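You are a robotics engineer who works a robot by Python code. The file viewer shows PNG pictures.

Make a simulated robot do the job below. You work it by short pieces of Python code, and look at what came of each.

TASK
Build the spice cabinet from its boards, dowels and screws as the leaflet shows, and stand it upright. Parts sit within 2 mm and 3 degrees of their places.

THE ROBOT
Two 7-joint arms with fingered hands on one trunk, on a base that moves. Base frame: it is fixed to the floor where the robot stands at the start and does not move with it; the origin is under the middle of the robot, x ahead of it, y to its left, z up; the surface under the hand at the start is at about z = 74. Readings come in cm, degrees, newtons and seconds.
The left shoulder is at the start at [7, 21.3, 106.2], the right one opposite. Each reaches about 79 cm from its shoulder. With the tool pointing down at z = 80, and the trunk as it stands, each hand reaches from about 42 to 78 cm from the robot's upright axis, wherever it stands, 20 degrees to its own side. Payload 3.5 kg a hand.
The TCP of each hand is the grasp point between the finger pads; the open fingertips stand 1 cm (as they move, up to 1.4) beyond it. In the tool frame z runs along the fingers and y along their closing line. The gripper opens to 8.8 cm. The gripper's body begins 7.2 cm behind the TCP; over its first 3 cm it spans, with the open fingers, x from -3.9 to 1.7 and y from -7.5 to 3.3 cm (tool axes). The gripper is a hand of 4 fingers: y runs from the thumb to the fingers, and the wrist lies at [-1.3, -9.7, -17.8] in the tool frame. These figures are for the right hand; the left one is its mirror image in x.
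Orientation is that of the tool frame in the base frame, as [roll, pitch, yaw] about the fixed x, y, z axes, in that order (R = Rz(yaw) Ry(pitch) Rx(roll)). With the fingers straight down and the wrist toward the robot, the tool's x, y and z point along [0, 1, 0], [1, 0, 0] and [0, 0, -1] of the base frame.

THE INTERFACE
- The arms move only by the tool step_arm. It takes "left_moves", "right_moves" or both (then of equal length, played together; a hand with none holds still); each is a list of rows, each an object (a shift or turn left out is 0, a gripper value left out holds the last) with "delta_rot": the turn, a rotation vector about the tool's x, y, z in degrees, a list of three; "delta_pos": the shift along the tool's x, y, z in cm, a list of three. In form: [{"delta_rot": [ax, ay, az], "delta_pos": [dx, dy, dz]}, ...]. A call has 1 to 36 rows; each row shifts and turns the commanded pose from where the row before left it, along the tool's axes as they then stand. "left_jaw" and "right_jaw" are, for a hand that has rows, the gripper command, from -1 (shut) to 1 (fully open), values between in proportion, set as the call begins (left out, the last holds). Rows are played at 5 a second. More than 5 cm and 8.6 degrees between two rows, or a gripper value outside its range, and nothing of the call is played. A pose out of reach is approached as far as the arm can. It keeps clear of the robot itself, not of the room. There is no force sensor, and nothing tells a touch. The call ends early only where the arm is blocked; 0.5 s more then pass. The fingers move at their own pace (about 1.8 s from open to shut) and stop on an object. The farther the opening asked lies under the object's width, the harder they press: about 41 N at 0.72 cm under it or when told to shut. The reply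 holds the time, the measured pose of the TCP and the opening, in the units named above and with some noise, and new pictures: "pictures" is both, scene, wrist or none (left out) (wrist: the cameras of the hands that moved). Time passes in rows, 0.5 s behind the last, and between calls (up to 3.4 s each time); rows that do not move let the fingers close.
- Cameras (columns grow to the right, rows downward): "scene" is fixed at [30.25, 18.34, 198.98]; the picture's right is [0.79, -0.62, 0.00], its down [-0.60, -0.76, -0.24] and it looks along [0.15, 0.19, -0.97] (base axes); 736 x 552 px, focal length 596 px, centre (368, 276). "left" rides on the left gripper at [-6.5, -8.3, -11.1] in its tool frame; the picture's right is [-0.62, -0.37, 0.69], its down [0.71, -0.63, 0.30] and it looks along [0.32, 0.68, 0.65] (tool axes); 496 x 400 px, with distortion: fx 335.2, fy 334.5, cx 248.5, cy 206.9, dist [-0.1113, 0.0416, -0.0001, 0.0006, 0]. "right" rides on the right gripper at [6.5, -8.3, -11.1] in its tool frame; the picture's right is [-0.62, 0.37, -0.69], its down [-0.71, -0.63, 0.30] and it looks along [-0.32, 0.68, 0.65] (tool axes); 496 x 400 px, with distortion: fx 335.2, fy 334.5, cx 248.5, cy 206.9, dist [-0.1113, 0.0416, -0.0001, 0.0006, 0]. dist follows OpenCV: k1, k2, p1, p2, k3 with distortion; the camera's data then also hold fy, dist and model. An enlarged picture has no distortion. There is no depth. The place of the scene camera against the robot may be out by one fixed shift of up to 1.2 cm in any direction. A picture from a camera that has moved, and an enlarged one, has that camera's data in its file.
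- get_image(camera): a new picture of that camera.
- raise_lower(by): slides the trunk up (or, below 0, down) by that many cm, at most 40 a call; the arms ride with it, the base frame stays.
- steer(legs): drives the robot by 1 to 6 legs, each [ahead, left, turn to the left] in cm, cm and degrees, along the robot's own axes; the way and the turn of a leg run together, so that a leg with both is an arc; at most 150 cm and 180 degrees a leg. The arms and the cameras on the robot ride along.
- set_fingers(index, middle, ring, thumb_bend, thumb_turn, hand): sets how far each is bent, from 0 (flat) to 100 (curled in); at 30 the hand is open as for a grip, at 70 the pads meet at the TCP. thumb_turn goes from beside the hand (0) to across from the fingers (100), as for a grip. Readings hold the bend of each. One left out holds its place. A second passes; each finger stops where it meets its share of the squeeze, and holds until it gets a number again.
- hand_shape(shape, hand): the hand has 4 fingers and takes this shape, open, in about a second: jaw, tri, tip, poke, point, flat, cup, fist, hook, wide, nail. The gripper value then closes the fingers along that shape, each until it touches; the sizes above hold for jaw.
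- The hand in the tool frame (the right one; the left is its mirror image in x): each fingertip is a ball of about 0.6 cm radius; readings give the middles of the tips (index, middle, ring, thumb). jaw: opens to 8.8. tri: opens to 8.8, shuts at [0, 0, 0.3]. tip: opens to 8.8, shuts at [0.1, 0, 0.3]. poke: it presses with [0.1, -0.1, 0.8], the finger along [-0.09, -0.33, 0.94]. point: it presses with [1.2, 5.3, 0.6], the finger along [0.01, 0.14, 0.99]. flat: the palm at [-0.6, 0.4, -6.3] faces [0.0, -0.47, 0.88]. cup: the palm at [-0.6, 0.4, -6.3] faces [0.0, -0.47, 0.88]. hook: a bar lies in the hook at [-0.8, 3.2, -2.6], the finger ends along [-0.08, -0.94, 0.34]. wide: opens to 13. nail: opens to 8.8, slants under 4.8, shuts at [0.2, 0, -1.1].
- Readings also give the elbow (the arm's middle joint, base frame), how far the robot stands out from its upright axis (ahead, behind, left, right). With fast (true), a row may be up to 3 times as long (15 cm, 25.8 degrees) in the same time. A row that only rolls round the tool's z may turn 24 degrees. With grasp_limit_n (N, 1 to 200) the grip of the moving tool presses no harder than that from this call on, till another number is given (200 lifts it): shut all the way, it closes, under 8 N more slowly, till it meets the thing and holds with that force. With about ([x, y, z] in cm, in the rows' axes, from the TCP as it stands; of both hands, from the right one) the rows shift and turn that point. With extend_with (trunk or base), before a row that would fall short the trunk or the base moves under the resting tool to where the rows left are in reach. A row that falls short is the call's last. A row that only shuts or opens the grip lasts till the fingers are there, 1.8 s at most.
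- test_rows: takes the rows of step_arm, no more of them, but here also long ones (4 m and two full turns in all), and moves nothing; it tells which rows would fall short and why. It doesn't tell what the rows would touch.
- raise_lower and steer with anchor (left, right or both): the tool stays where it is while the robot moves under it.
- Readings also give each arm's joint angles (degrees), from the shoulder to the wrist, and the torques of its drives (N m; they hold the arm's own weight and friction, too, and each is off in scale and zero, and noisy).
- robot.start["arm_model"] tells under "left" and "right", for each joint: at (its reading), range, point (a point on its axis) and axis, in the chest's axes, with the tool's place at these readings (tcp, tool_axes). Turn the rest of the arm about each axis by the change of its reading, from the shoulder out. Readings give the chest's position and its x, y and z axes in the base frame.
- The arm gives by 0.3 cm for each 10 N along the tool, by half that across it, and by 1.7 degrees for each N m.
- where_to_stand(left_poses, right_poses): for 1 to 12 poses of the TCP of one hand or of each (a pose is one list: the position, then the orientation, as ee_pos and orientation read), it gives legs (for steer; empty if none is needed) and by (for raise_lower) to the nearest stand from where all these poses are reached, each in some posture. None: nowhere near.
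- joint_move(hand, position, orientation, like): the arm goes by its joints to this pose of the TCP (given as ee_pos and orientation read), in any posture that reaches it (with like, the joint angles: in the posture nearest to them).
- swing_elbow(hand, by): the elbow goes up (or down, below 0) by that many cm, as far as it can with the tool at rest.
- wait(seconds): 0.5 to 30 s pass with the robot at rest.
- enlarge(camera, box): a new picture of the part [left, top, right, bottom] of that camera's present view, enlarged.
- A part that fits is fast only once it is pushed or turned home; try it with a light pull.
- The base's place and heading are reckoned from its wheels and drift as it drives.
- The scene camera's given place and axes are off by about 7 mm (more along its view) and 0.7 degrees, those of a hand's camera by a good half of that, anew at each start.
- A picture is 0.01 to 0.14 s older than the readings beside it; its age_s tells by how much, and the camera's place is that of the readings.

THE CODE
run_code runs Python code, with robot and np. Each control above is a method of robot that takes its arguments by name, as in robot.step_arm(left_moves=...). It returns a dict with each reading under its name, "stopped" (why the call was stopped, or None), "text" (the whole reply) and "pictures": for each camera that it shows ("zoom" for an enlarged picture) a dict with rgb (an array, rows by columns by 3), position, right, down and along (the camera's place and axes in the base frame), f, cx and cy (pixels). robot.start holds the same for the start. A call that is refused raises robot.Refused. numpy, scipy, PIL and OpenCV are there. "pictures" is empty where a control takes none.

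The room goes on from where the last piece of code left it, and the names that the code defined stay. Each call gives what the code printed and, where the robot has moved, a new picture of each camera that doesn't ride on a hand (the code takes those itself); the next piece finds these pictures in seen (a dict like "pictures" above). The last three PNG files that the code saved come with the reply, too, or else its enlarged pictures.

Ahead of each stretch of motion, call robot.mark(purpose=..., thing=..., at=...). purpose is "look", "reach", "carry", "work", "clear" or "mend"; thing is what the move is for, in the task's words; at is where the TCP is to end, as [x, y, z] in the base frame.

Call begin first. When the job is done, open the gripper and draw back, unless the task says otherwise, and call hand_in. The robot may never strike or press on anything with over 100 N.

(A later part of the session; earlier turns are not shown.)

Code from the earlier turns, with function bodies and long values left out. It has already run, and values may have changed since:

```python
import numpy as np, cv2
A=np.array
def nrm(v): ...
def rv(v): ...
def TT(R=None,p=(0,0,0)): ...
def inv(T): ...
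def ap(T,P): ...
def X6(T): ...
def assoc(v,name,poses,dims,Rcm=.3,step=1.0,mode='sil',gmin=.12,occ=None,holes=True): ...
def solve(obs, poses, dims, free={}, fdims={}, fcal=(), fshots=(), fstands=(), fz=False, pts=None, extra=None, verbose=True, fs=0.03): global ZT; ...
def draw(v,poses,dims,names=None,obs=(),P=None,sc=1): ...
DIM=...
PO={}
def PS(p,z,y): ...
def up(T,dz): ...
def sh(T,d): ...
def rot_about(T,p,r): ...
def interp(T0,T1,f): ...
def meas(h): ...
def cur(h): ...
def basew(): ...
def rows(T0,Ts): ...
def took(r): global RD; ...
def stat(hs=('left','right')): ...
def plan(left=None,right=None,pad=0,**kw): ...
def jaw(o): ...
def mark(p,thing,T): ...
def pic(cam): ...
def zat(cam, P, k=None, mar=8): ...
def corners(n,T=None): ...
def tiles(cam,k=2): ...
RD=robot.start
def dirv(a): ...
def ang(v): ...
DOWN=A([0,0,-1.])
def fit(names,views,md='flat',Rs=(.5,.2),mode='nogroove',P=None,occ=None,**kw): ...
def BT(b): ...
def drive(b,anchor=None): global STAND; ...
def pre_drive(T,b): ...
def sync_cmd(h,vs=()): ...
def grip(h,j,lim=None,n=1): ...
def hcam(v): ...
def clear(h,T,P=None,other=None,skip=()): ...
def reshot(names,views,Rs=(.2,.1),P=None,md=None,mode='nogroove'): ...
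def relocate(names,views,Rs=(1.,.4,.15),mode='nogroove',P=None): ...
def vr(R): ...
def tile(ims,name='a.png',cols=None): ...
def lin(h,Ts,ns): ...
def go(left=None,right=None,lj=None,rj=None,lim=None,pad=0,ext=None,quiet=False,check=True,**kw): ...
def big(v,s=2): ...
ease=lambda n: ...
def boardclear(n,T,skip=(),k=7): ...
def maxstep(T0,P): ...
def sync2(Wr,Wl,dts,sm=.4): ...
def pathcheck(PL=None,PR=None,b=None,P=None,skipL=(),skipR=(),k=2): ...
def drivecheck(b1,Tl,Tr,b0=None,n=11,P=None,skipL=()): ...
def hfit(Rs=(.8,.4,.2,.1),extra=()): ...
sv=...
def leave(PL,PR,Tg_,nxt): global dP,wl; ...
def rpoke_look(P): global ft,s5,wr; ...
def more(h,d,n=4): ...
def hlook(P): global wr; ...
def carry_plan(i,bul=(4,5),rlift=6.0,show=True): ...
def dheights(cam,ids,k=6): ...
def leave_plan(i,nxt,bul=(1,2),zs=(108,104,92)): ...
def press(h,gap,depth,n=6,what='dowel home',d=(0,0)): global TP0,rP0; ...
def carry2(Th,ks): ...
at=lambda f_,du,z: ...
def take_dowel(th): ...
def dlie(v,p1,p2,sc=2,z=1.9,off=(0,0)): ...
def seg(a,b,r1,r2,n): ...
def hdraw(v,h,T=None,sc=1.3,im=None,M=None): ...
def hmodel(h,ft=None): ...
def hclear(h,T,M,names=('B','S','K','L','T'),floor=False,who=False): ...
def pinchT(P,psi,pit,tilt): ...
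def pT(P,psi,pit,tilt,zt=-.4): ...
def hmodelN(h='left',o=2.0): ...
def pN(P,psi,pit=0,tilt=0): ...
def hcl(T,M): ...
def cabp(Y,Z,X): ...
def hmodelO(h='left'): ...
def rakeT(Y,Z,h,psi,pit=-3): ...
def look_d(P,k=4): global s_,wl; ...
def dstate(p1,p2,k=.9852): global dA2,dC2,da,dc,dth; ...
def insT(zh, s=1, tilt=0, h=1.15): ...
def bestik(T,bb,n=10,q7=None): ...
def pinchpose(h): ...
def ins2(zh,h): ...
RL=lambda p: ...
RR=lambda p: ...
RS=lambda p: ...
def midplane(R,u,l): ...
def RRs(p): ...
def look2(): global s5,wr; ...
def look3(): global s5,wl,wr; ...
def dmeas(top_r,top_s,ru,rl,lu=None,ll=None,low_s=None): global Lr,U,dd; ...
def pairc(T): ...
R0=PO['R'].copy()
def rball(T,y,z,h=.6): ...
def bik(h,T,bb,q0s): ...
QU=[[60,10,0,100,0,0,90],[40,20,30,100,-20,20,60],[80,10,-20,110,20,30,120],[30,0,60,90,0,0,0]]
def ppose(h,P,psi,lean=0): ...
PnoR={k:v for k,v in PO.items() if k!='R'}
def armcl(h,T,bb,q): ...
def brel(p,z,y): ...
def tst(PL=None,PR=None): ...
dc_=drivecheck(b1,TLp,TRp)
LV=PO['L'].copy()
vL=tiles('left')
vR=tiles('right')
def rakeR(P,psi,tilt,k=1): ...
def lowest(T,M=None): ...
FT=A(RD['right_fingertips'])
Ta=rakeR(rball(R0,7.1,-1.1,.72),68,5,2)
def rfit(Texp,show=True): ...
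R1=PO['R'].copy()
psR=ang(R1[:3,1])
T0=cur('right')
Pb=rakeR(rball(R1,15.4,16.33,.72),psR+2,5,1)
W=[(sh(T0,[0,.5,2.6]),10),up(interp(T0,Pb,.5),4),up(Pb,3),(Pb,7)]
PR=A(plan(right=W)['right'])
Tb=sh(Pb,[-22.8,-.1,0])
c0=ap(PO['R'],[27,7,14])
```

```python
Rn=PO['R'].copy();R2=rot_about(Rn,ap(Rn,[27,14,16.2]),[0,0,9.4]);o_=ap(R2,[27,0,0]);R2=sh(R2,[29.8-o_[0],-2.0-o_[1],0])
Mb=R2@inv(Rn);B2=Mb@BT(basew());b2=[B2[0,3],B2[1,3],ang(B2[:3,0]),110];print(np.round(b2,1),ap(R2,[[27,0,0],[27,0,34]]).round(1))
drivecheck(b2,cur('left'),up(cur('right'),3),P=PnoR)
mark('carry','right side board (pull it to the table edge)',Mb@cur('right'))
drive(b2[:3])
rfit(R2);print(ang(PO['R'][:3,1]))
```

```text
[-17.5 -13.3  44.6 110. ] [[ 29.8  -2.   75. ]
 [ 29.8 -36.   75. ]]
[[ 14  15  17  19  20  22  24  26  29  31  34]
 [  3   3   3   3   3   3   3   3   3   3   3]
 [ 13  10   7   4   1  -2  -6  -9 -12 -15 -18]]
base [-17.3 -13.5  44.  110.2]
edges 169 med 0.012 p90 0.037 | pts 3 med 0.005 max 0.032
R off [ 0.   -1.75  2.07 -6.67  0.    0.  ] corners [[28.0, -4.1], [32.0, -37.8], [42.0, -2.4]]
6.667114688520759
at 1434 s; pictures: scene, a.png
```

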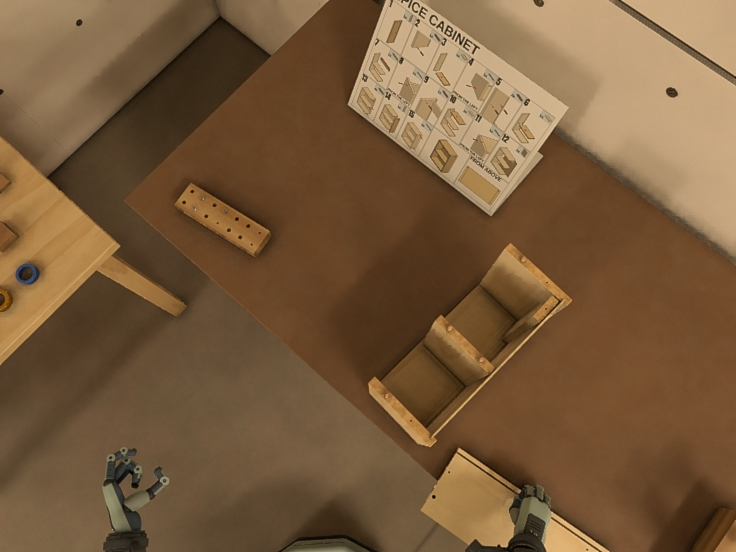

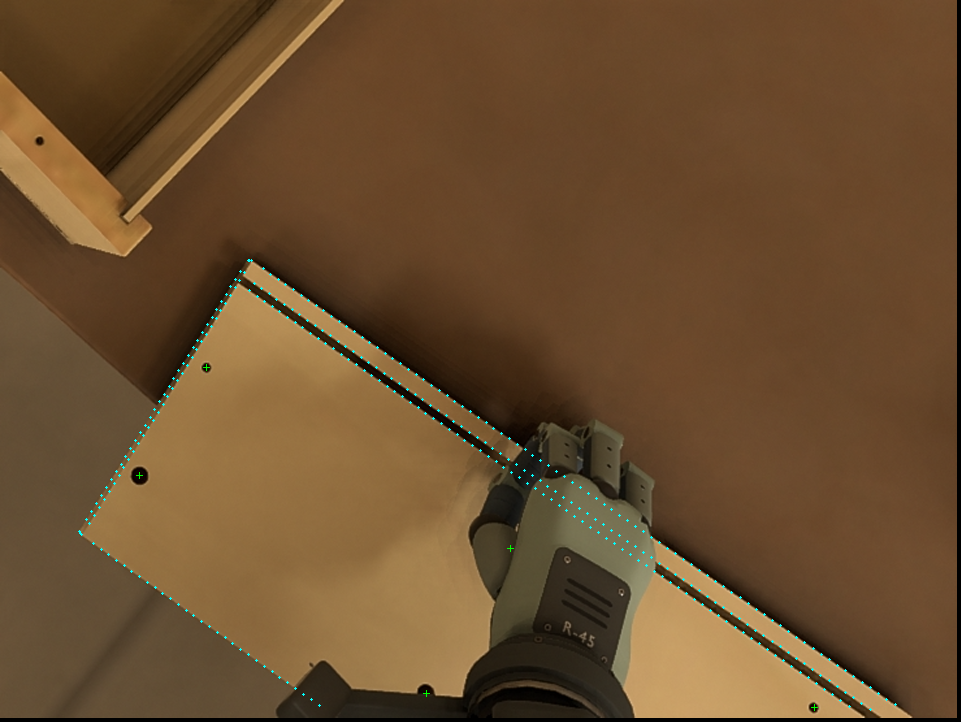

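```python
R2=sh(PO['R'],[-.9,0,0]);psR=ang(R2[:3,1])
GR=PS([27.25,3.3,19.0],[0,1,0],[1,0,0])@TT(rv([0,0,4]))
G2=R2@GR;print(G2.round(2))
for bb in([-15,-32,6.7,110],[-18,-32,6.7,110],[-20,-30,6.7,110],[-22,-28,6.7,110],[-20,-26,0,110],[-22,-34,10,110],[-20,-30,15,110],[-22,-26,15,110]):
    print(bb,bik('left',G2,bb,QU),bik('left',G2@TT(None,[0,0,-9]),bb,QU)[0],bik('left',up(G2,10)@TT(None,[0,0,-3]),bb,QU)[0])
```

```text
[[ 1.200e-01 -1.000e-02  9.900e-01  3.263e+01]
 [-9.900e-01  7.000e-02  1.200e-01 -2.256e+01]
 [-7.000e-02 -1.000e+00  0.000e+00  7.473e+01]
 [ 0.000e+00  0.000e+00  0.000e+00  1.000e+00]]
[-15, -32, 6.7, 110] (28, [59, 21, 69, 106, -11, 87, 96]) 14 13
[-18, -32, 6.7, 110] (35, [50, 18, 75, 98, -47, 80, 54]) 18 17
[-20, -30, 6.7, 110] (37, [45, 14, 83, 92, -45, 77, 50]) 20 19
[-22, -28, 6.7, 110] (35, [54, 12, 84, 88, 1, 78, 94]) 23 20
[-20, -26, 0, 110] (30, [50, 14, 77, 92, -45, 85, 60]) 15 13
[-22, -34, 10, 110] (42, [56, 19, 83, 92, 2, 73, 93]) 28 26
[-20, -30, 15, 110] (30, [55, 7, 81, 88, 0, 76, 91]) 25 23
[-22, -26, 15, 110] (22, [52, -1, 84, 77, -4, 74, 84]) 24 24
at 1434 s; pictures: none, as the robot has not moved
```

```python
b3=[-21,-34,10,110];Bn=BT(basew())
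Gp=G2@TT(None,[0,0,-8]);TLp=pre_drive(Gp,b3);T0l=cur('left');T0r=cur('right')
TRp=brel([44,-36,94],nrm([.3,0,-1]),dirv(-15))
Ta=sh(T0r,[-.9,-.1,0])
Wr=[Ta,sh(Ta,[.7,0,3]),interp(Ta,TRp,.6),TRp]
Wl=[interp(T0l,TLp,f) for f in(.15,.4,.78,1)]
Wl=[sh(T,4*np.sin(np.pi*f)*Bn[:3,0]) for T,f in zip(Wl,(.15,.4,.78,1))]
PR1=lin('right',[Ta],[3])
PR,PL=sync2([sh(T0r,[0,0,0])]*0+Wr,Wl,[.8,.8,1.2,.9]);print(len(PL),maxstep(T0l,PL),maxstep(T0r,PR));pathcheck(PL,PR,k=2,skipR=('R',))
print(np.round([T[:3,3]-T0r[:3,3] for T in PR[:9]],2).tolist())
print(drivecheck(b3,TLp,TRp));tst(PL,PR)
```

```text
21 (np.float64(1.8047324962670306), np.float64(6.2943408112600805)) (np.float64(1.8808844809434135), np.float64(2.104615069529327))
margin L [11, 13, 14, 12, 11, 10, 10, 11, 12, 13, 14]
margin R [23, 22, 21, 20, 19, 16, 13, 10, 8, 6, 6]
world L [33, 32, 30, 27, 24, 22, 21, 19, 19, 18, 18]
world R [0, 0, 0, 1, 3, 5, 7, 10, 12, 11, 10]
pair [49, 47, 44, 41, 38, 34, 30, 28, 26, 26, 26]
[[-0.06, -0.01, 0.0], [-0.22, -0.02, 0.0], [-0.43, -0.05, 0.0], [-0.65, -0.07, 0.0], [-0.78, -0.09, 0.18], [-0.74, -0.1, 0.66], [-0.58, -0.1, 1.38], [-0.41, -0.1, 2.11], [-0.32, 0.09, 2.97]]
[[ 18  16  14  12   8   5   5   4   5   5   6]
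 [ 10  15  16  16  16  13   9   9  11  13  18]
 [-17 -17 -17 -17 -17 -18 -18 -19 -19 -20 -21]]
4.479742375504793
every row is in reach
at 1434 s; pictures: scene
```

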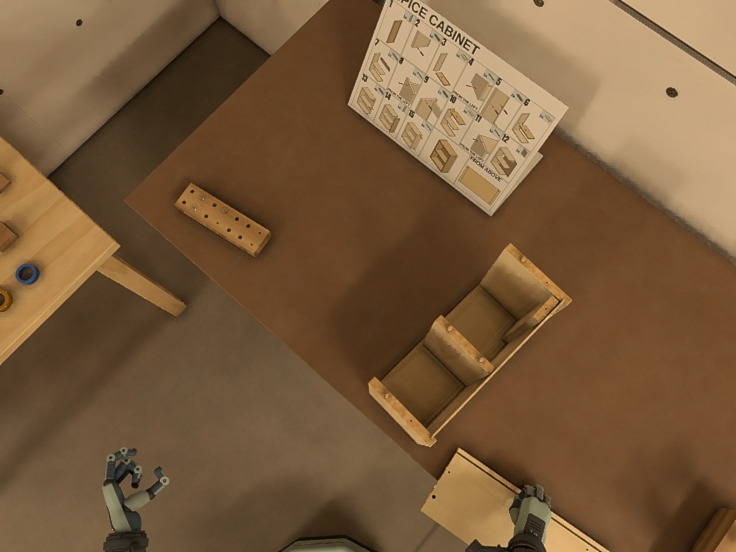

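```python
TRp=brel([48,-41,86],nrm([.2,0,-1]),dirv(-15))
Wr=[Ta,sh(Ta,[.7,0,3]),up(interp(Ta,TRp,.6),1),TRp]
PR,PL=sync2(Wr,Wl,[.8,.8,1.2,.9]);pathcheck(PL,PR,k=3,skipR=('R',))
dc_=drivecheck(b3,TLp,TRp);assert tst(PL,PR) and dc_>3
mark('reach','right side board (overhanging edge)',G2)
go(left=PL,right=PR,lj=1)
took(robot.hand_shape(shape='jaw',hand='left'))
rfit(R2,show=False);R2=PO['R'].copy();G2=R2@GR
drive(b3[:3])
vL=tiles('left');vR=tiles('right');ob=relocate(['K','L','S','B','T','Ra','R'],vL+vR,mode='sil');stat();print(basew())
tile([big(draw(pic('left'),PO,DIM)),big(draw(pic('right'),PO,DIM))],'a.png')
```

```text
margin L [11, 15, 12, 10, 10, 11, 13, 14]
margin R [23, 22, 20, 20, 20, 22, 24, 25]
world L [33, 31, 27, 23, 21, 19, 18, 18]
world R [0, 0, 1, 3, 5, 7, 10, 10]
pair [49, 46, 41, 37, 32, 29, 29, 29]
[[ 18  16  14  12   8   5   5   4   5   5   6]
 [  9   9   9   9   9   8   3   3   5   8  12]
 [-17 -17 -17 -17 -17 -18 -18 -19 -19 -20 -21]]
every row is in reach
Traceback (most recent call last):
  File "code754", line 4, in <module>
    dc_=drivecheck(b3,TLp,TRp);assert tst(PL,PR) and dc_>3
                                      ^^^^^^^^^^^^^^^^^^^^
AssertionError
at 1434 s; pictures: scene
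```

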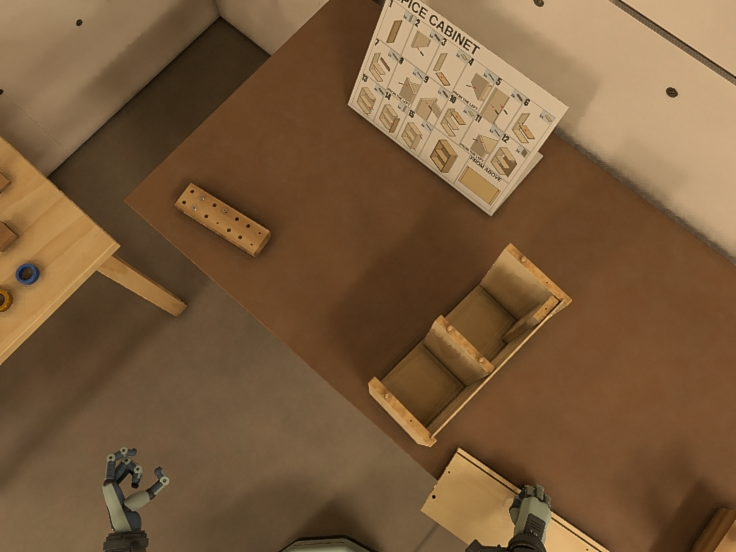

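```python
TRp=brel([43.5,-40,84.5],nrm([.1,0,-1]),dirv(-15))
Wr=[Ta,sh(Ta,[.7,0,3]),up(interp(Ta,TRp,.6),1),TRp]
PR,PL=sync2(Wr,Wl,[.8,.8,1.2,.9]);pathcheck(PL,PR,k=3,skipR=('R',))
dc_=drivecheck(b3,TLp,TRp);assert tst(PL,PR) and dc_>4
mark('reach','right side board (overhanging edge)',G2)
go(left=PL,right=PR,lj=1)
took(robot.hand_shape(shape='jaw',hand='left'))
rfit(R2,show=False);R2=PO['R'].copy();G2=R2@GR
drive(b3[:3])
vL=tiles('left');vR=tiles('right');ob=relocate(['K','L','S','B','T','Ra','R'],vL+vR,mode='sil');stat();print(basew())
tile([big(draw(pic('left'),PO,DIM)),big(draw(pic('right'),PO,DIM))],'a.png')
```

```text
margin L [11, 15, 12, 10, 10, 11, 13, 14]
margin R [23, 22, 20, 19, 18, 18, 19, 19]
world L [33, 31, 27, 23, 21, 19, 18, 18]
world R [0, 0, 1, 3, 5, 7, 9, 9]
pair [49, 46, 41, 37, 32, 28, 27, 27]
[[ 18  16  14  12   8   5   5   4   5   5   6]
 [  8   8   8   8   8   6   4   5   7  10  10]
 [-17 -17 -17 -17 -17 -18 -18 -19 -19 -20 -21]]
every row is in reach
Traceback (most recent call last):
  File "code755", line 4, in <module>
    dc_=drivecheck(b3,TLp,TRp);assert tst(PL,PR) and dc_>4
                                      ^^^^^^^^^^^^^^^^^^^^
AssertionError
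at 1434 s; pictures: scene
```

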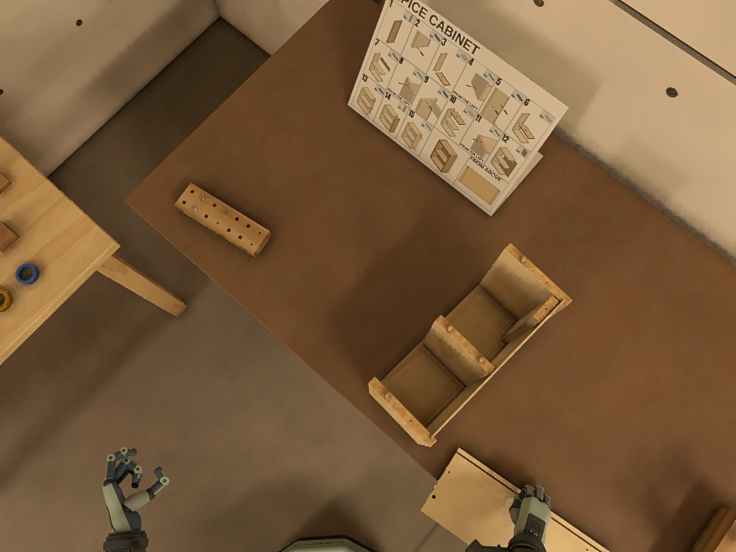

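```python
print(dc_);assert dc_>3.4
mark('reach','right side board (overhanging edge)',G2)
go(left=PL,right=PR,lj=1)
took(robot.hand_shape(shape='jaw',hand='left'))
rfit(R2,show=False);R2=PO['R'].copy();G2=R2@GR
drive(b3[:3])
vL=tiles('left');vR=tiles('right');ob=relocate(['K','L','S','B','T','Ra','R'],vL+vR,mode='sil');stat();print(basew())
tile([big(draw(pic('left'),PO,DIM)),big(draw(pic('right'),PO,DIM))],'a.png')
```

```text
3.633183926022535
left t 1439 p [14.46 20.77 74.85] dp [-0.23  0.04  0.12] dr [ 0.12 -0.29  0.31] open 8.55 q [2, 0, 123, 103, -67, 45, -20] elb [-23.   7.  81.]
right t 1439 p [ 41.69 -11.86  84.43] dp [-0.09  0.21 -0.07] dr [0.23 0.03 0.3 ] open 1.34 q [133, 93, 42, 125, 52, 33, -54] elb [ 24. -44. 109.]
edges 159 med 0.013 p90 0.037 | pts 2 med 0.003 max 0.008
R off [ 0.    0.08  0.12 -0.14  0.    0.  ] corners [[27.2, -4.2], [31.3, -37.9], [41.1, -2.5]]
base [-21.2 -33.6  10.3 110.2]
edges 100 med 0.005 p90 0.008 | pts 1 med 0.000 max 0.000
stand 28 shift at work [-0.16  0.23 -0.  ] yaw 0.42 [0.15 0.14 0.31]
left t 1442 p [ 24.11 -23.26  74.89] dp [-0.25 -0.63  0.16] dr [-0.16 -0.32  0.11] open 8.66 q [2, 0, 123, 103, -67, 45, -20] elb [-16. -14.  81.]
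right t 1442 p [ 28.89 -65.46  84.4 ] dp [-0.2  -0.55 -0.1 ] dr [ 0.21 -0.1   0.1 ] open 1.33 q [133, 93, 42, 125, 52, 33, -54] elb [ -3. -83. 109.]
[-21.14694457 -33.82777402  10.75253358 110.19      ]
at 1442 s; pictures: scene, a.png
```

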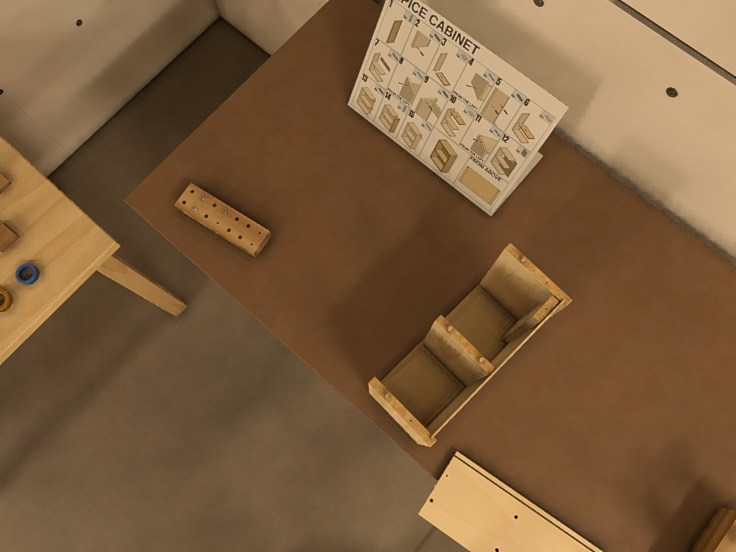

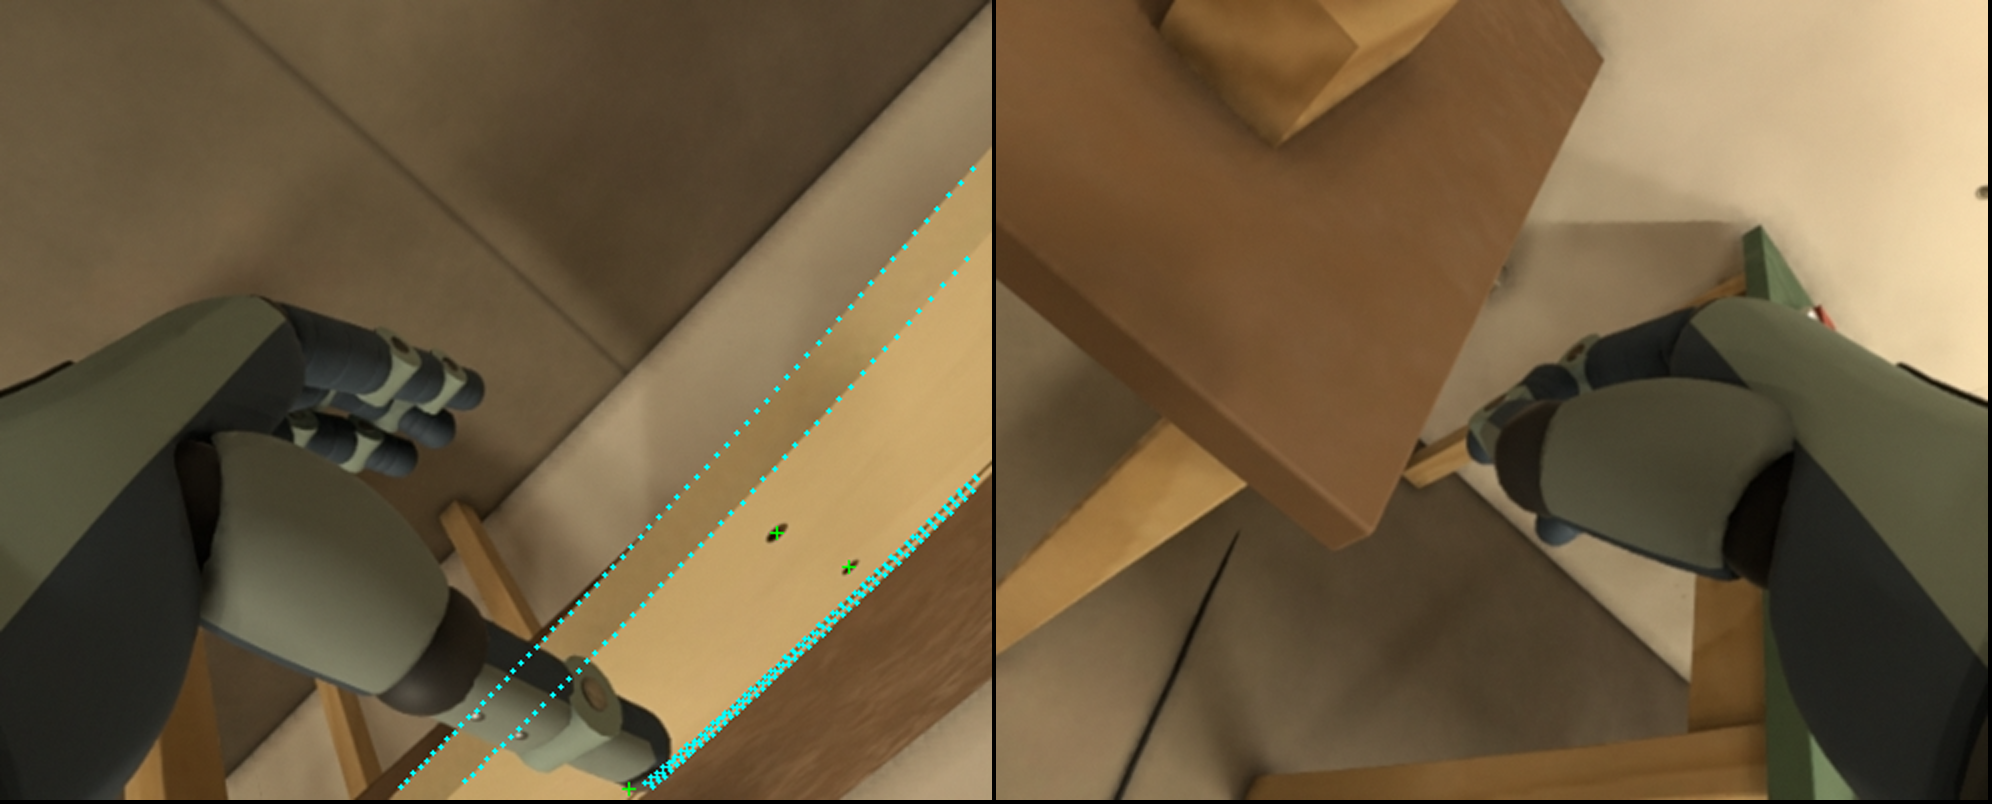

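```python
sync_cmd('left',vL);sync_cmd('right',vR)
GR=PS([27.25,3.15,18.9],[0,1,0],[1,0,0])@TT(rv([0,0,4]));G2=R2@GR
print(ap(G2,[[2.3,3,.9],[0,3,1.3]]).round(2))
go(left=[G2@TT(None,[0,0,-2.5]),(G2,6)],v=14,lj=jaw(3.6),pad=1)
vL=tiles('left');reshot(['R'],vL,mode='sil',Rs=(.4,.2,.1));Hh_=hcam(vL[0]);print(X6(inv(G2)@Hh_).round(2),ap(inv(R2)@Hh_,A(RD['left_fingertips'])).round(2))
tile([big(draw(pic('left'),PO,DIM,['R'])),big(zat('scene',G2[:3,3]+[3,6,0],k=3),1.4)],'a.png')
```

```text
[[ 33.75 -24.54  71.58]
 [ 33.88 -22.21  71.74]]
left t 1444 p [ 32.62 -22.58  74.66] dp [ 0.01 -0.01 -0.07] dr [ 0.02 -0.2  -0.07] open 3.48 q [16, 0, 126, 89, -51, 52, -2] elb [ -9. -13.  82.]
edges 201 med 0.008 p90 0.014 | pts 1 med 0.005 max 0.005
[ 0.08  0.07  0.05  0.27 -0.05  0.  ] [[29.51  3.55 18.3 ]
 [29.8   3.58 19.66]
 [30.04  3.22 21.16]
 [24.83  3.47 19.13]]
picture scaled by 0.9852
at 1444 s; pictures: scene, a.png
```

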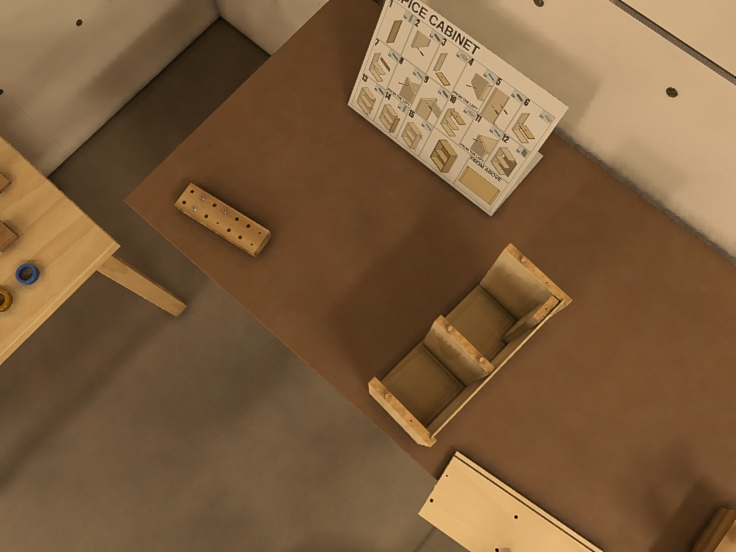

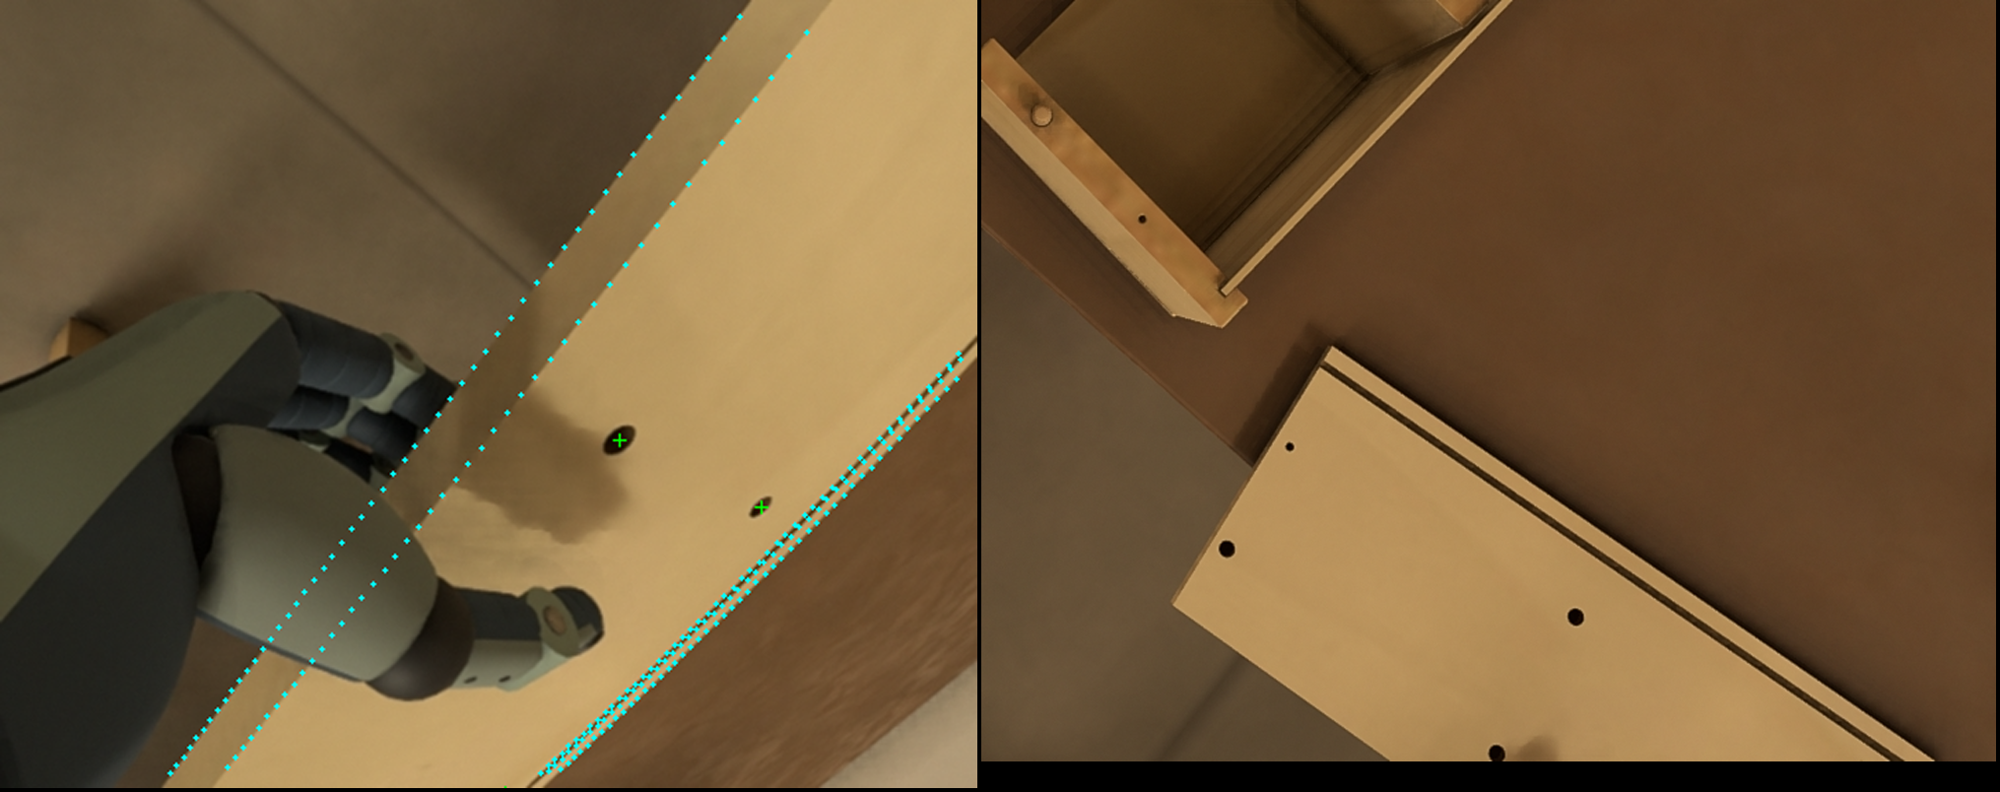

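```python
grip('left',-1,200,n=3)
mark('carry','right side board',up(LV@GR,1))
go(left=lin('left',[up(cur('left'),2.2)],[4]),pad=1)
print(RD['left_fingertips'],RD['left_bend'])
def inhand(G,Rs=(1.,.5,.25,.1),scene=True,right=False,show=True):
    global vL,sv
    vL=tiles('left');PO['R']=hcam(vL[0])@inv(G);sv=[zat('scene',corners('R'),mar=15)] if scene else [];vs=vL+sv+(tiles('right') if right else [])
    for Rc in Rs:
        ob=sum([assoc(v,'R',PO,DIM,Rc,mode='sil',step=.8) for v in vs],[]);solve(ob,PO,DIM,{'R':'6'},fs=max(Rc/5,.025),verbose=Rc==Rs[-1])
    Gn=inv(PO['R'])@hcam(vL[0]);print('grip change (tool axes)',X6(inv(G)@Gn).round(2),'grip',Gn[:3,3].round(2),'board normal',PO['R'][:3,0].round(3))
    if show: tile([big(draw(pic('left'),PO,DIM,['R']))]+[draw(x,PO,DIM,['R'],sc=1.4) for x in sv],'a.png')
    return Gn
G1=inhand(GR)
```

```text
left open 0.41 [[-0.49, 0.93, 0.37], [0.67, 0.91, 0.24], [2.48, 0.82, 0.14], [-0.17, -1.02, 0.27]] [66.0, 67.0, 68.0, 65.0, 100.0]
left t 1448 p [ 32.62 -22.6   76.91] dp [ 0.   -0.03 -0.02] dr [ 0.1   0.01 -0.06] open 0.33 q [18, 0, 125, 92, -55, 56, -6] elb [ -8. -12.  82.]
[[-0.44, 0.91, 0.4], [0.97, 0.77, 0.36], [2.16, 0.65, -0.03], [-0.33, -1.09, 0.26]] [65.0, 69.0, 70.0, 65.0, 99.0]
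edges 258 med 0.012 p90 0.030 | pts 3 med 0.004 max 0.010
grip change (tool axes) [ 0.15  0.02  0.02 -0.14 -0.41  6.72] grip [27.28  3.17 19.04] board normal [ 0.016 -0.114 -0.993]
picture scaled by 0.9852
at 1448 s; pictures: scene, a.png
```

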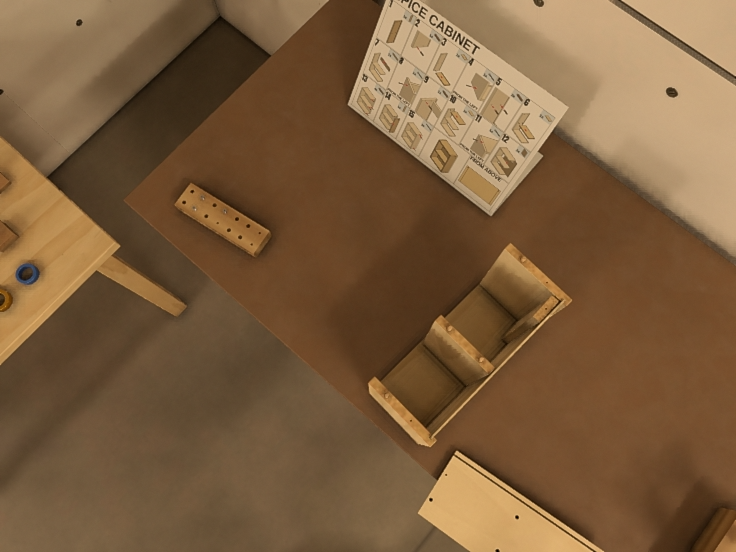

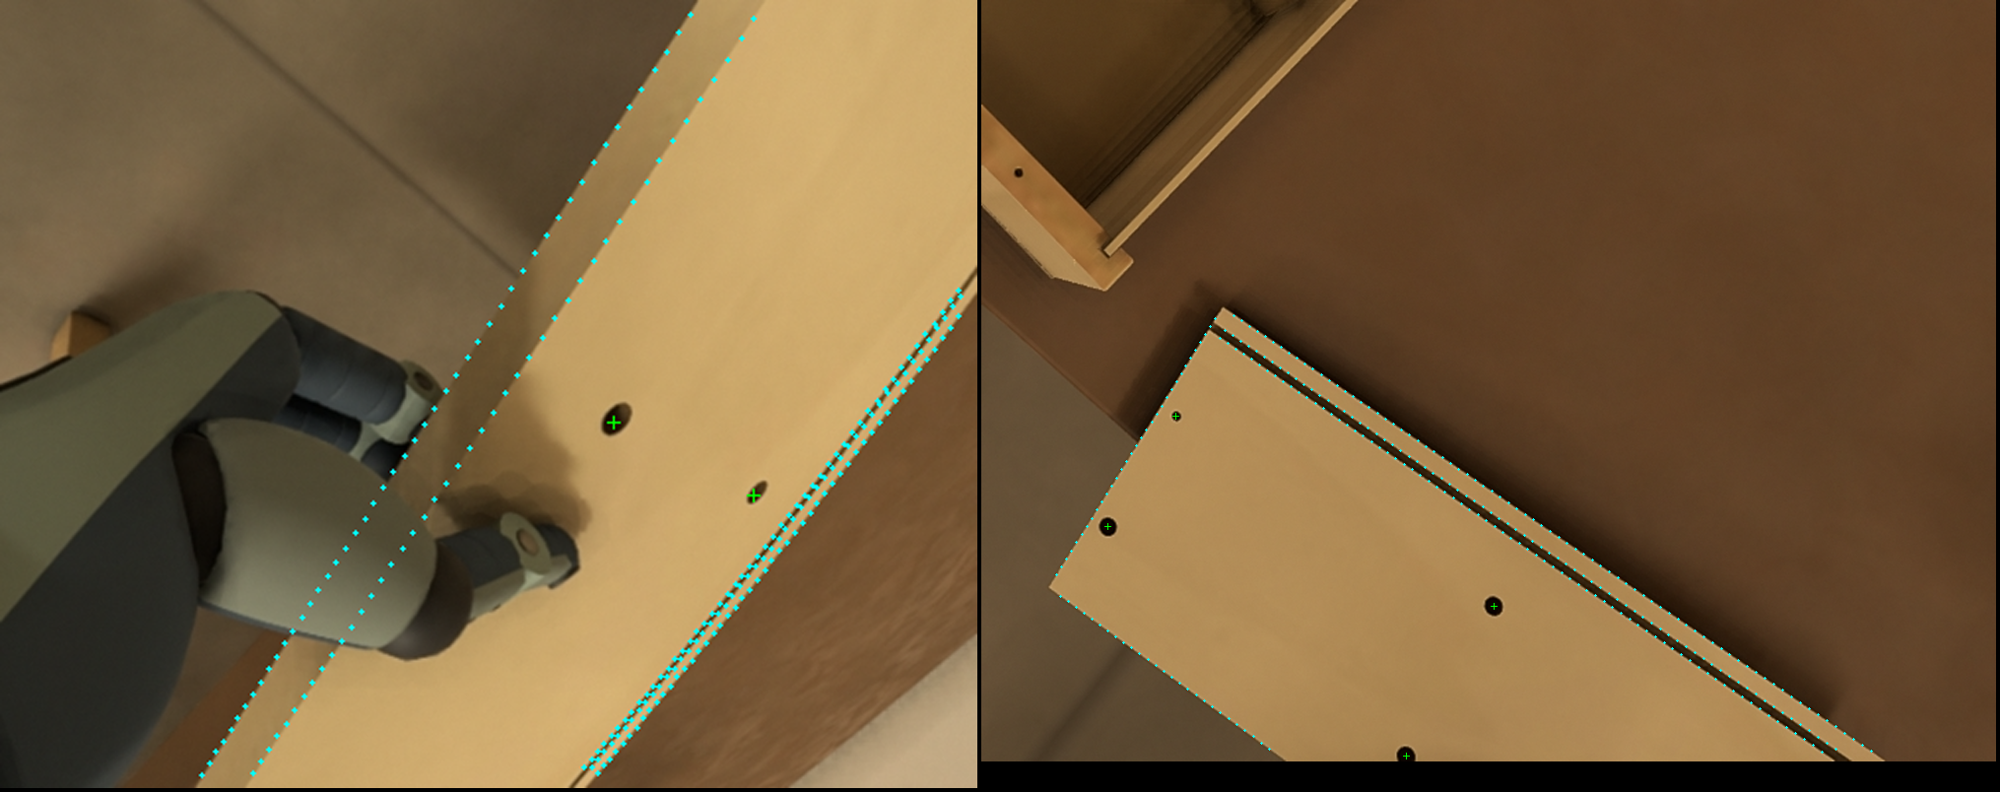

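```python
T1=up(cur('left')@TT(rv([0,0,6.5])),4)
print((T1@inv(G1))[:3,0].round(3))
go(left=lin('left',[T1],[6]),pad=2)
print(RD['left_fingertips'],RD['left_bend']);G1b=inhand(G1,Rs=(.8,.4,.2,.1))
```

```text
[ 0.002 -0.004 -1.   ]
left t 1450 p [ 32.81 -22.68  80.86] dp [ 0.19 -0.11 -0.07] dr [-0.31  0.06 -0.04] open 0.37 q [26, -1, 117, 92, -75, 63, -23] elb [ -4. -13.  84.]
[[-0.38, 1.12, 0.41], [0.98, 0.82, 0.22], [2.23, 0.42, -0.09], [-0.4, -1.0, 0.23]] [64.0, 70.0, 71.0, 66.0, 98.0]
edges 261 med 0.011 p90 0.030 | pts 4 med 0.005 max 0.011
grip change (tool axes) [ 0.15 -0.16 -0.13  0.68 -2.9   7.93] grip [27.14  3.04 19.22] board normal [-0.008 -0.147 -0.989]
picture scaled by 0.9852
at 1450 s; pictures: scene, a.png
```

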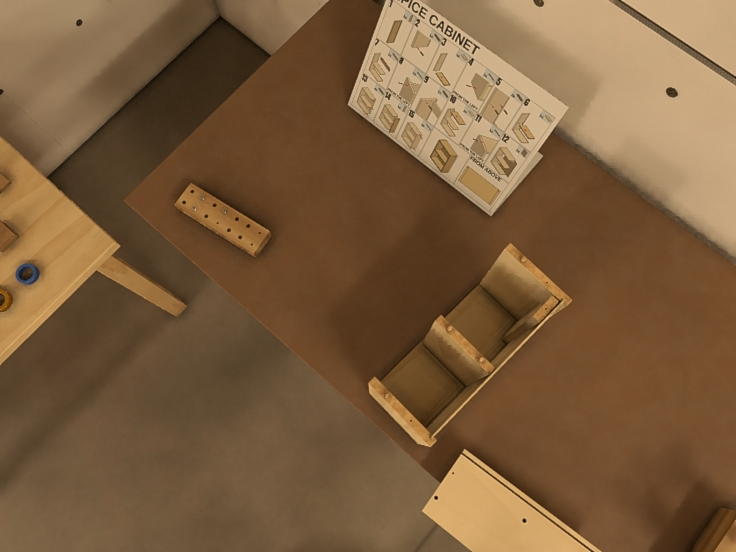

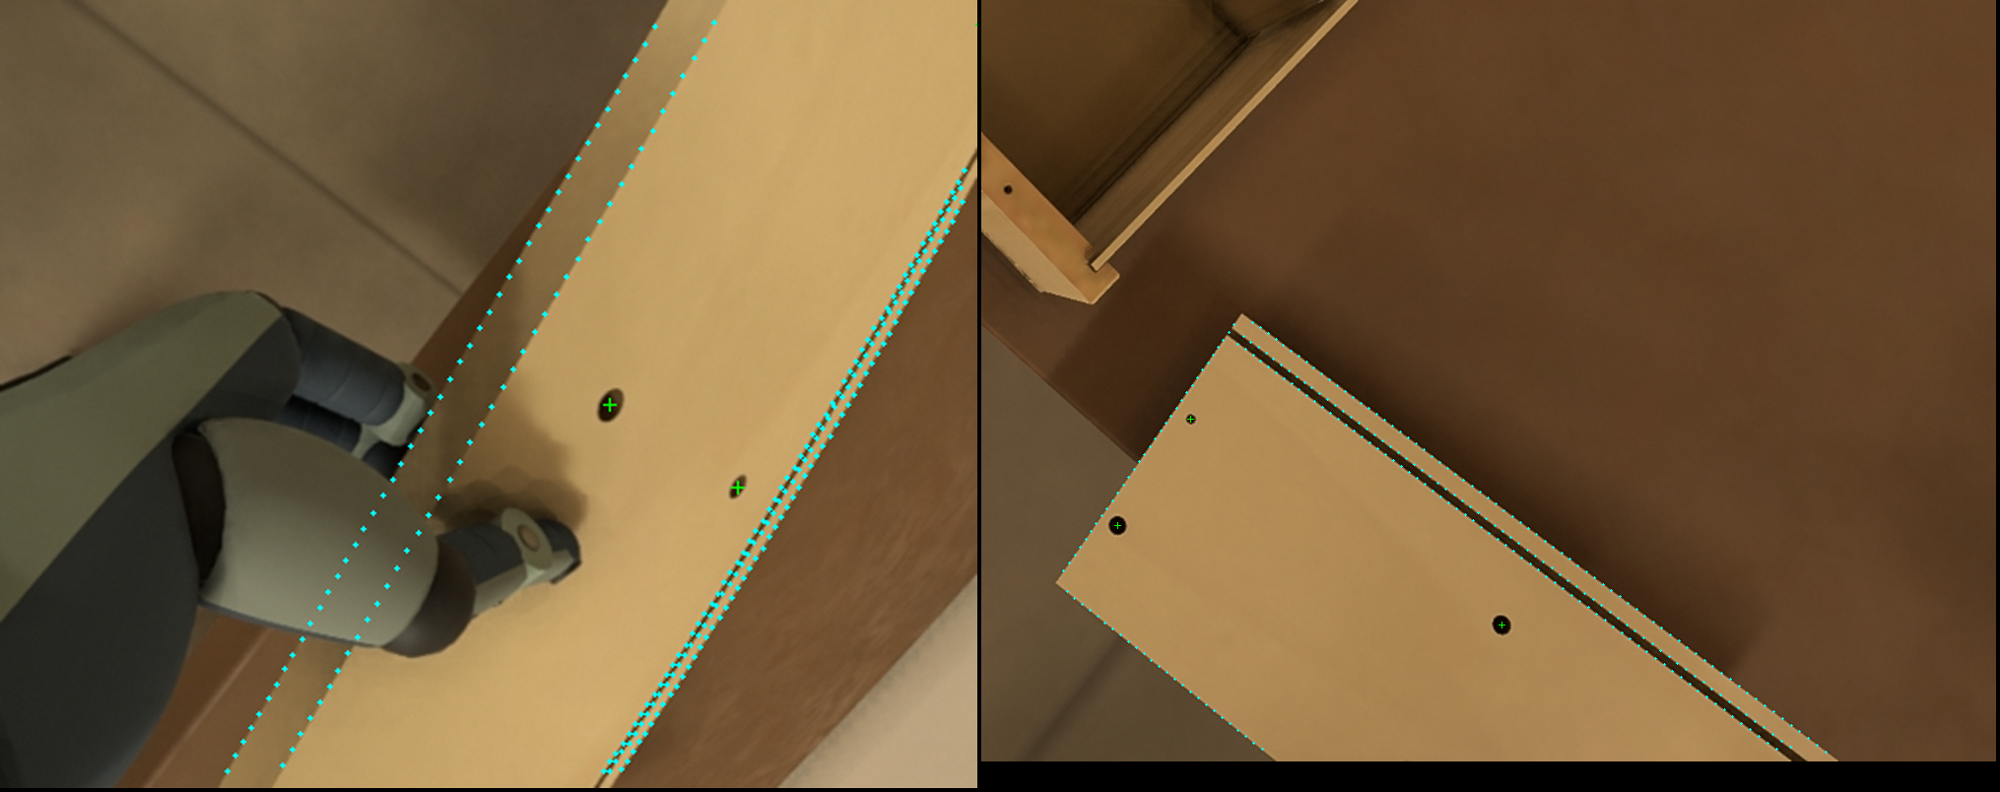

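```python
Bn=BT(basew());T0=cur('left');print((inv(Bn)@T0).round(2))
def hz(h,p): return dirv(h)*np.cos(np.radians(p))+A([0,0,np.sin(np.radians(p))])
def ztool(p,h,pit,roll):
    # roll 0: palm up (y down); 90: +x down; 180: y up
    return Bn@PS(p,hz(h,pit),DOWN)@TT(rv([0,0,roll]))
print(vr(T0[:3,:3].T@ztool([0,0,0],-4,0,10.5)[:3,:3]).round(1))
for nm,W in dict(a=[ztool([55.5,0,91],-6,14,38),ztool([57,3,99],-22,32,78),ztool([57,4,103],-42,28,128),ztool([55,4,104],-62,0,184)],
                 b=[ztool([56,1,91],-8,10,40),ztool([58,4,99],-25,22,82),ztool([58,5,103],-45,18,132),ztool([56,4,104],-65,0,184)]).items():
    PL=A(plan(left=W,v=24,w=42)['left']);print(nm,len(PL),maxstep(T0,PL));pathcheck(PL,k=2,skipL=('R',),P=PnoR)
    print('board',[round(boardclear('R',T@inv(G1b)),1) for T in PL[::2]],[round(boardclear('R',T@inv(GR)),1) for T in PL[::2]])
    cm=ap(inv(G1b),[27.25,7,17])-[0,0,.3];tq=[np.cross(cm,4.5*(T[:3,:3].T@DOWN)) for T in PL[::2]];print('tq y',np.round([x[1] for x in tq]),'tq z',np.round([x[2] for x in tq]))
    tst(PL);globals()['PL'+nm]=PL
```

```text
[[-7.000e-02  1.000e-02  1.000e+00  5.492e+01]
 [-9.800e-01  1.800e-01 -7.000e-02  1.040e+00]
 [-1.800e-01 -9.800e-01  0.000e+00  8.093e+01]
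 [ 0.000e+00  0.000e+00  0.000e+00  1.000e+00]]
[0.  0.1 0. ]
a 24 (np.float64(2.6654224271468028), np.float64(8.184807928278316))
margin L [7, 5, 4, 7, 11, 13, 15, 17, 20, 23, 27, 31, 31]
margin R [19, 19, 19, 19, 19, 19, 19, 19, 19, 19, 19, 19, 19]
world L [2, 5, 10, 14, 17, 17, 15, 14, 14, 14, 13, 11, 11]
world R [10, 10, 10, 10, 10, 10, 10, 10, 10, 10, 10, 10, 10]
pair [22, 20, 19, 20, 22, 25, 28, 30, 32, 34, 36, 37, 37]
board [4.5, 7.2, 8.4, 10.5, 11.1, 11.8, 12.7, 14.2, 16.1, 14.4, 12.6, 11.8] [4.6, 5.8, 7.0, 7.9, 9.5, 11.2, 12.8, 15.3, 14.8, 13.0, 12.0, 12.2]
tq y [ 3.  6.  8.  9. 10. 10. 10.  8.  6.  4.  1. -1.] tq z [-9. -9. -9. -7. -6. -3. -1.  2.  4.  6.  8.  8.]
left hand would fall short: row 11, 12, 13, 14, 15, 16, 17, 18, 19, 20, 21, 22, 23 (row 11: joint 6 at its end (1 is at the shoulder); short by 0.9 cm and 7.0 degrees; another posture of the arm reaches the last pose; with extend_with the robot looks for a place from which the rows are in reach)
b 24 (np.float64(2.637807229497349), np.float64(8.186074953412446))
margin L [7, 4, 4, 7, 11, 14, 17, 19, 22, 25, 28, 31, 31]
margin R [19, 19, 19, 19, 19, 19, 19, 19, 19, 19, 19, 19, 19]
world L [2, 5, 10, 14, 17, 16, 15, 16, 16, 15, 12, 9, 9]
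world R [10, 10, 10, 10, 10, 10, 10, 10, 10, 10, 10, 10, 10]
pair [23, 21, 20, 21, 24, 27, 30, 32, 33, 35, 37, 38, 38]
board [4.5, 6.8, 7.8, 10.1, 10.3, 11.0, 11.8, 13.5, 15.5, 13.5, 12.5, 12.2] [4.6, 5.6, 6.8, 7.3, 8.5, 10.2, 11.8, 14.5, 13.4, 12.1, 11.7, 12.3]
tq y [ 4.  6.  9. 11. 12. 13. 12. 10.  8.  5.  2. -1.] tq z [-9. -9. -9. -8. -6. -4. -1.  1.  4.  6.  8.  8.]
left hand would fall short: row 16, 17, 18, 19, 20, 21, 22, 23 (row 16: joint 6 at its end (1 is at the shoulder); short by 0.5 cm and 8.0 degrees; another posture of the arm reaches the last pose; with extend_with the robot looks for a place from which the rows are in reach)
at 1450 s; pictures: scene
```

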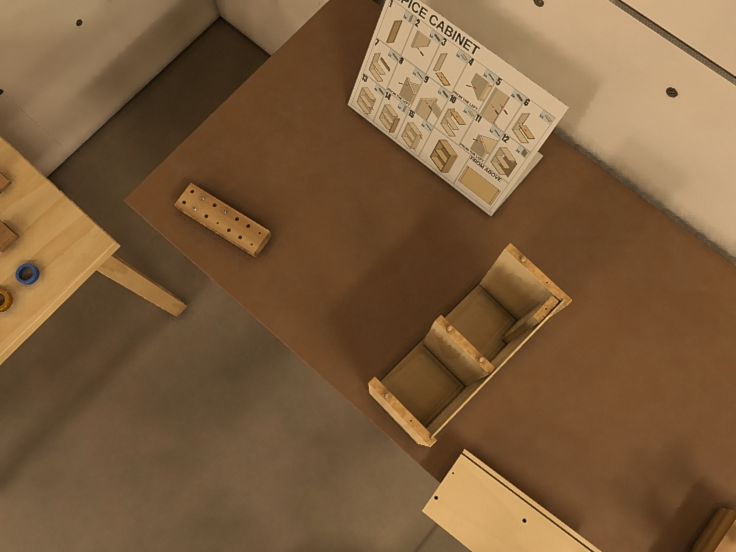

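```python
res=[]
for pit in(40,28,15):
  for zz in(0,8,14):
    for dx in(0,6):
      for dh in(0,-12):
        W=[ztool([56+dx*.3,1,91+zz*.2],-8+dh*.4,pit*.4,38),ztool([58+dx*.8,4,99+zz*.6],-25+dh,pit,80),ztool([58+dx,5,103+zz*.9],-47+dh,pit*.75,130),ztool([55+dx*.7,4,104+zz],-68,0,184)]
        PL=A(plan(left=W,v=24,w=42)['left'])
        t=robot.test_rows(left_moves=rows(cur('left'),list(PL)))['text'].split('\n')[0]
        ok='every row' in t;res.append((pit,zz,dx,dh,ok,PL));print(pit,zz,dx,dh,len(PL),'OK' if ok else t[t.find('(row'):][:40])
```

```text
40 0 0 0 24 (row 11: the arm would meet the robot's 
40 0 0 -12 24 OK
40 0 6 0 24 OK
40 0 6 -12 24 OK
40 8 0 0 24 (row 12: joint 6 at its end (1 is at the
40 8 0 -12 24 OK
40 8 6 0 24 (row 20: joint 6 at its end (1 is at the
40 8 6 -12 24 OK
40 14 0 0 24 (row 18: joint 6 at its end (1 is at the
40 14 0 -12 24 (row 11: the arm would meet the robot's 
40 14 6 0 24 (row 21: the arm would meet the robot's 
40 14 6 -12 24 OK
28 0 0 0 24 (row 15: joint 6 at its end (1 is at the
28 0 0 -12 24 OK
28 0 6 0 24 (row 20: joint 6 at its end (1 is at the
28 0 6 -12 24 OK
28 8 0 0 24 (row 18: joint 6 at its end (1 is at the
28 8 0 -12 24 (row 16: the arm would meet the robot's 
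28 8 6 0 24 (row 21: joint 2, 6 at its end (1 is at 
28 8 6 -12 24 OK
28 14 0 0 24 (row 20: joint 6 at its end (1 is at the
28 14 0 -12 24 (row 16: the arm would meet the robot's 
28 14 6 0 24 (row 20: the arm would meet the robot's 
28 14 6 -12 24 (row 18: the arm would meet the robot's 
15 0 0 0 24 (row 18: joint 6 at its end (1 is at the
15 0 0 -12 24 (row 16: the arm would meet the robot's 
15 0 6 0 24 (row 21: joint 2, 6 at its end (1 is at 
15 0 6 -12 24 (row 21: joint 2, 6 at its end (1 is at 
15 8 0 0 24 (row 19: the arm would meet the robot's 
15 8 0 -12 24 (row 16: the arm would meet the robot's 
15 8 6 0 24 (row 20: the arm would meet the robot's 
15 8 6 -12 24 OK
15 14 0 0 24 (row 19: the arm would meet the robot's 
15 14 0 -12 24 (row 15: the arm would meet the robot's 
15 14 6 0 24 (row 19: the arm would meet the robot's 
15 14 6 -12 24 OK
at 1450 s; pictures: scene
```

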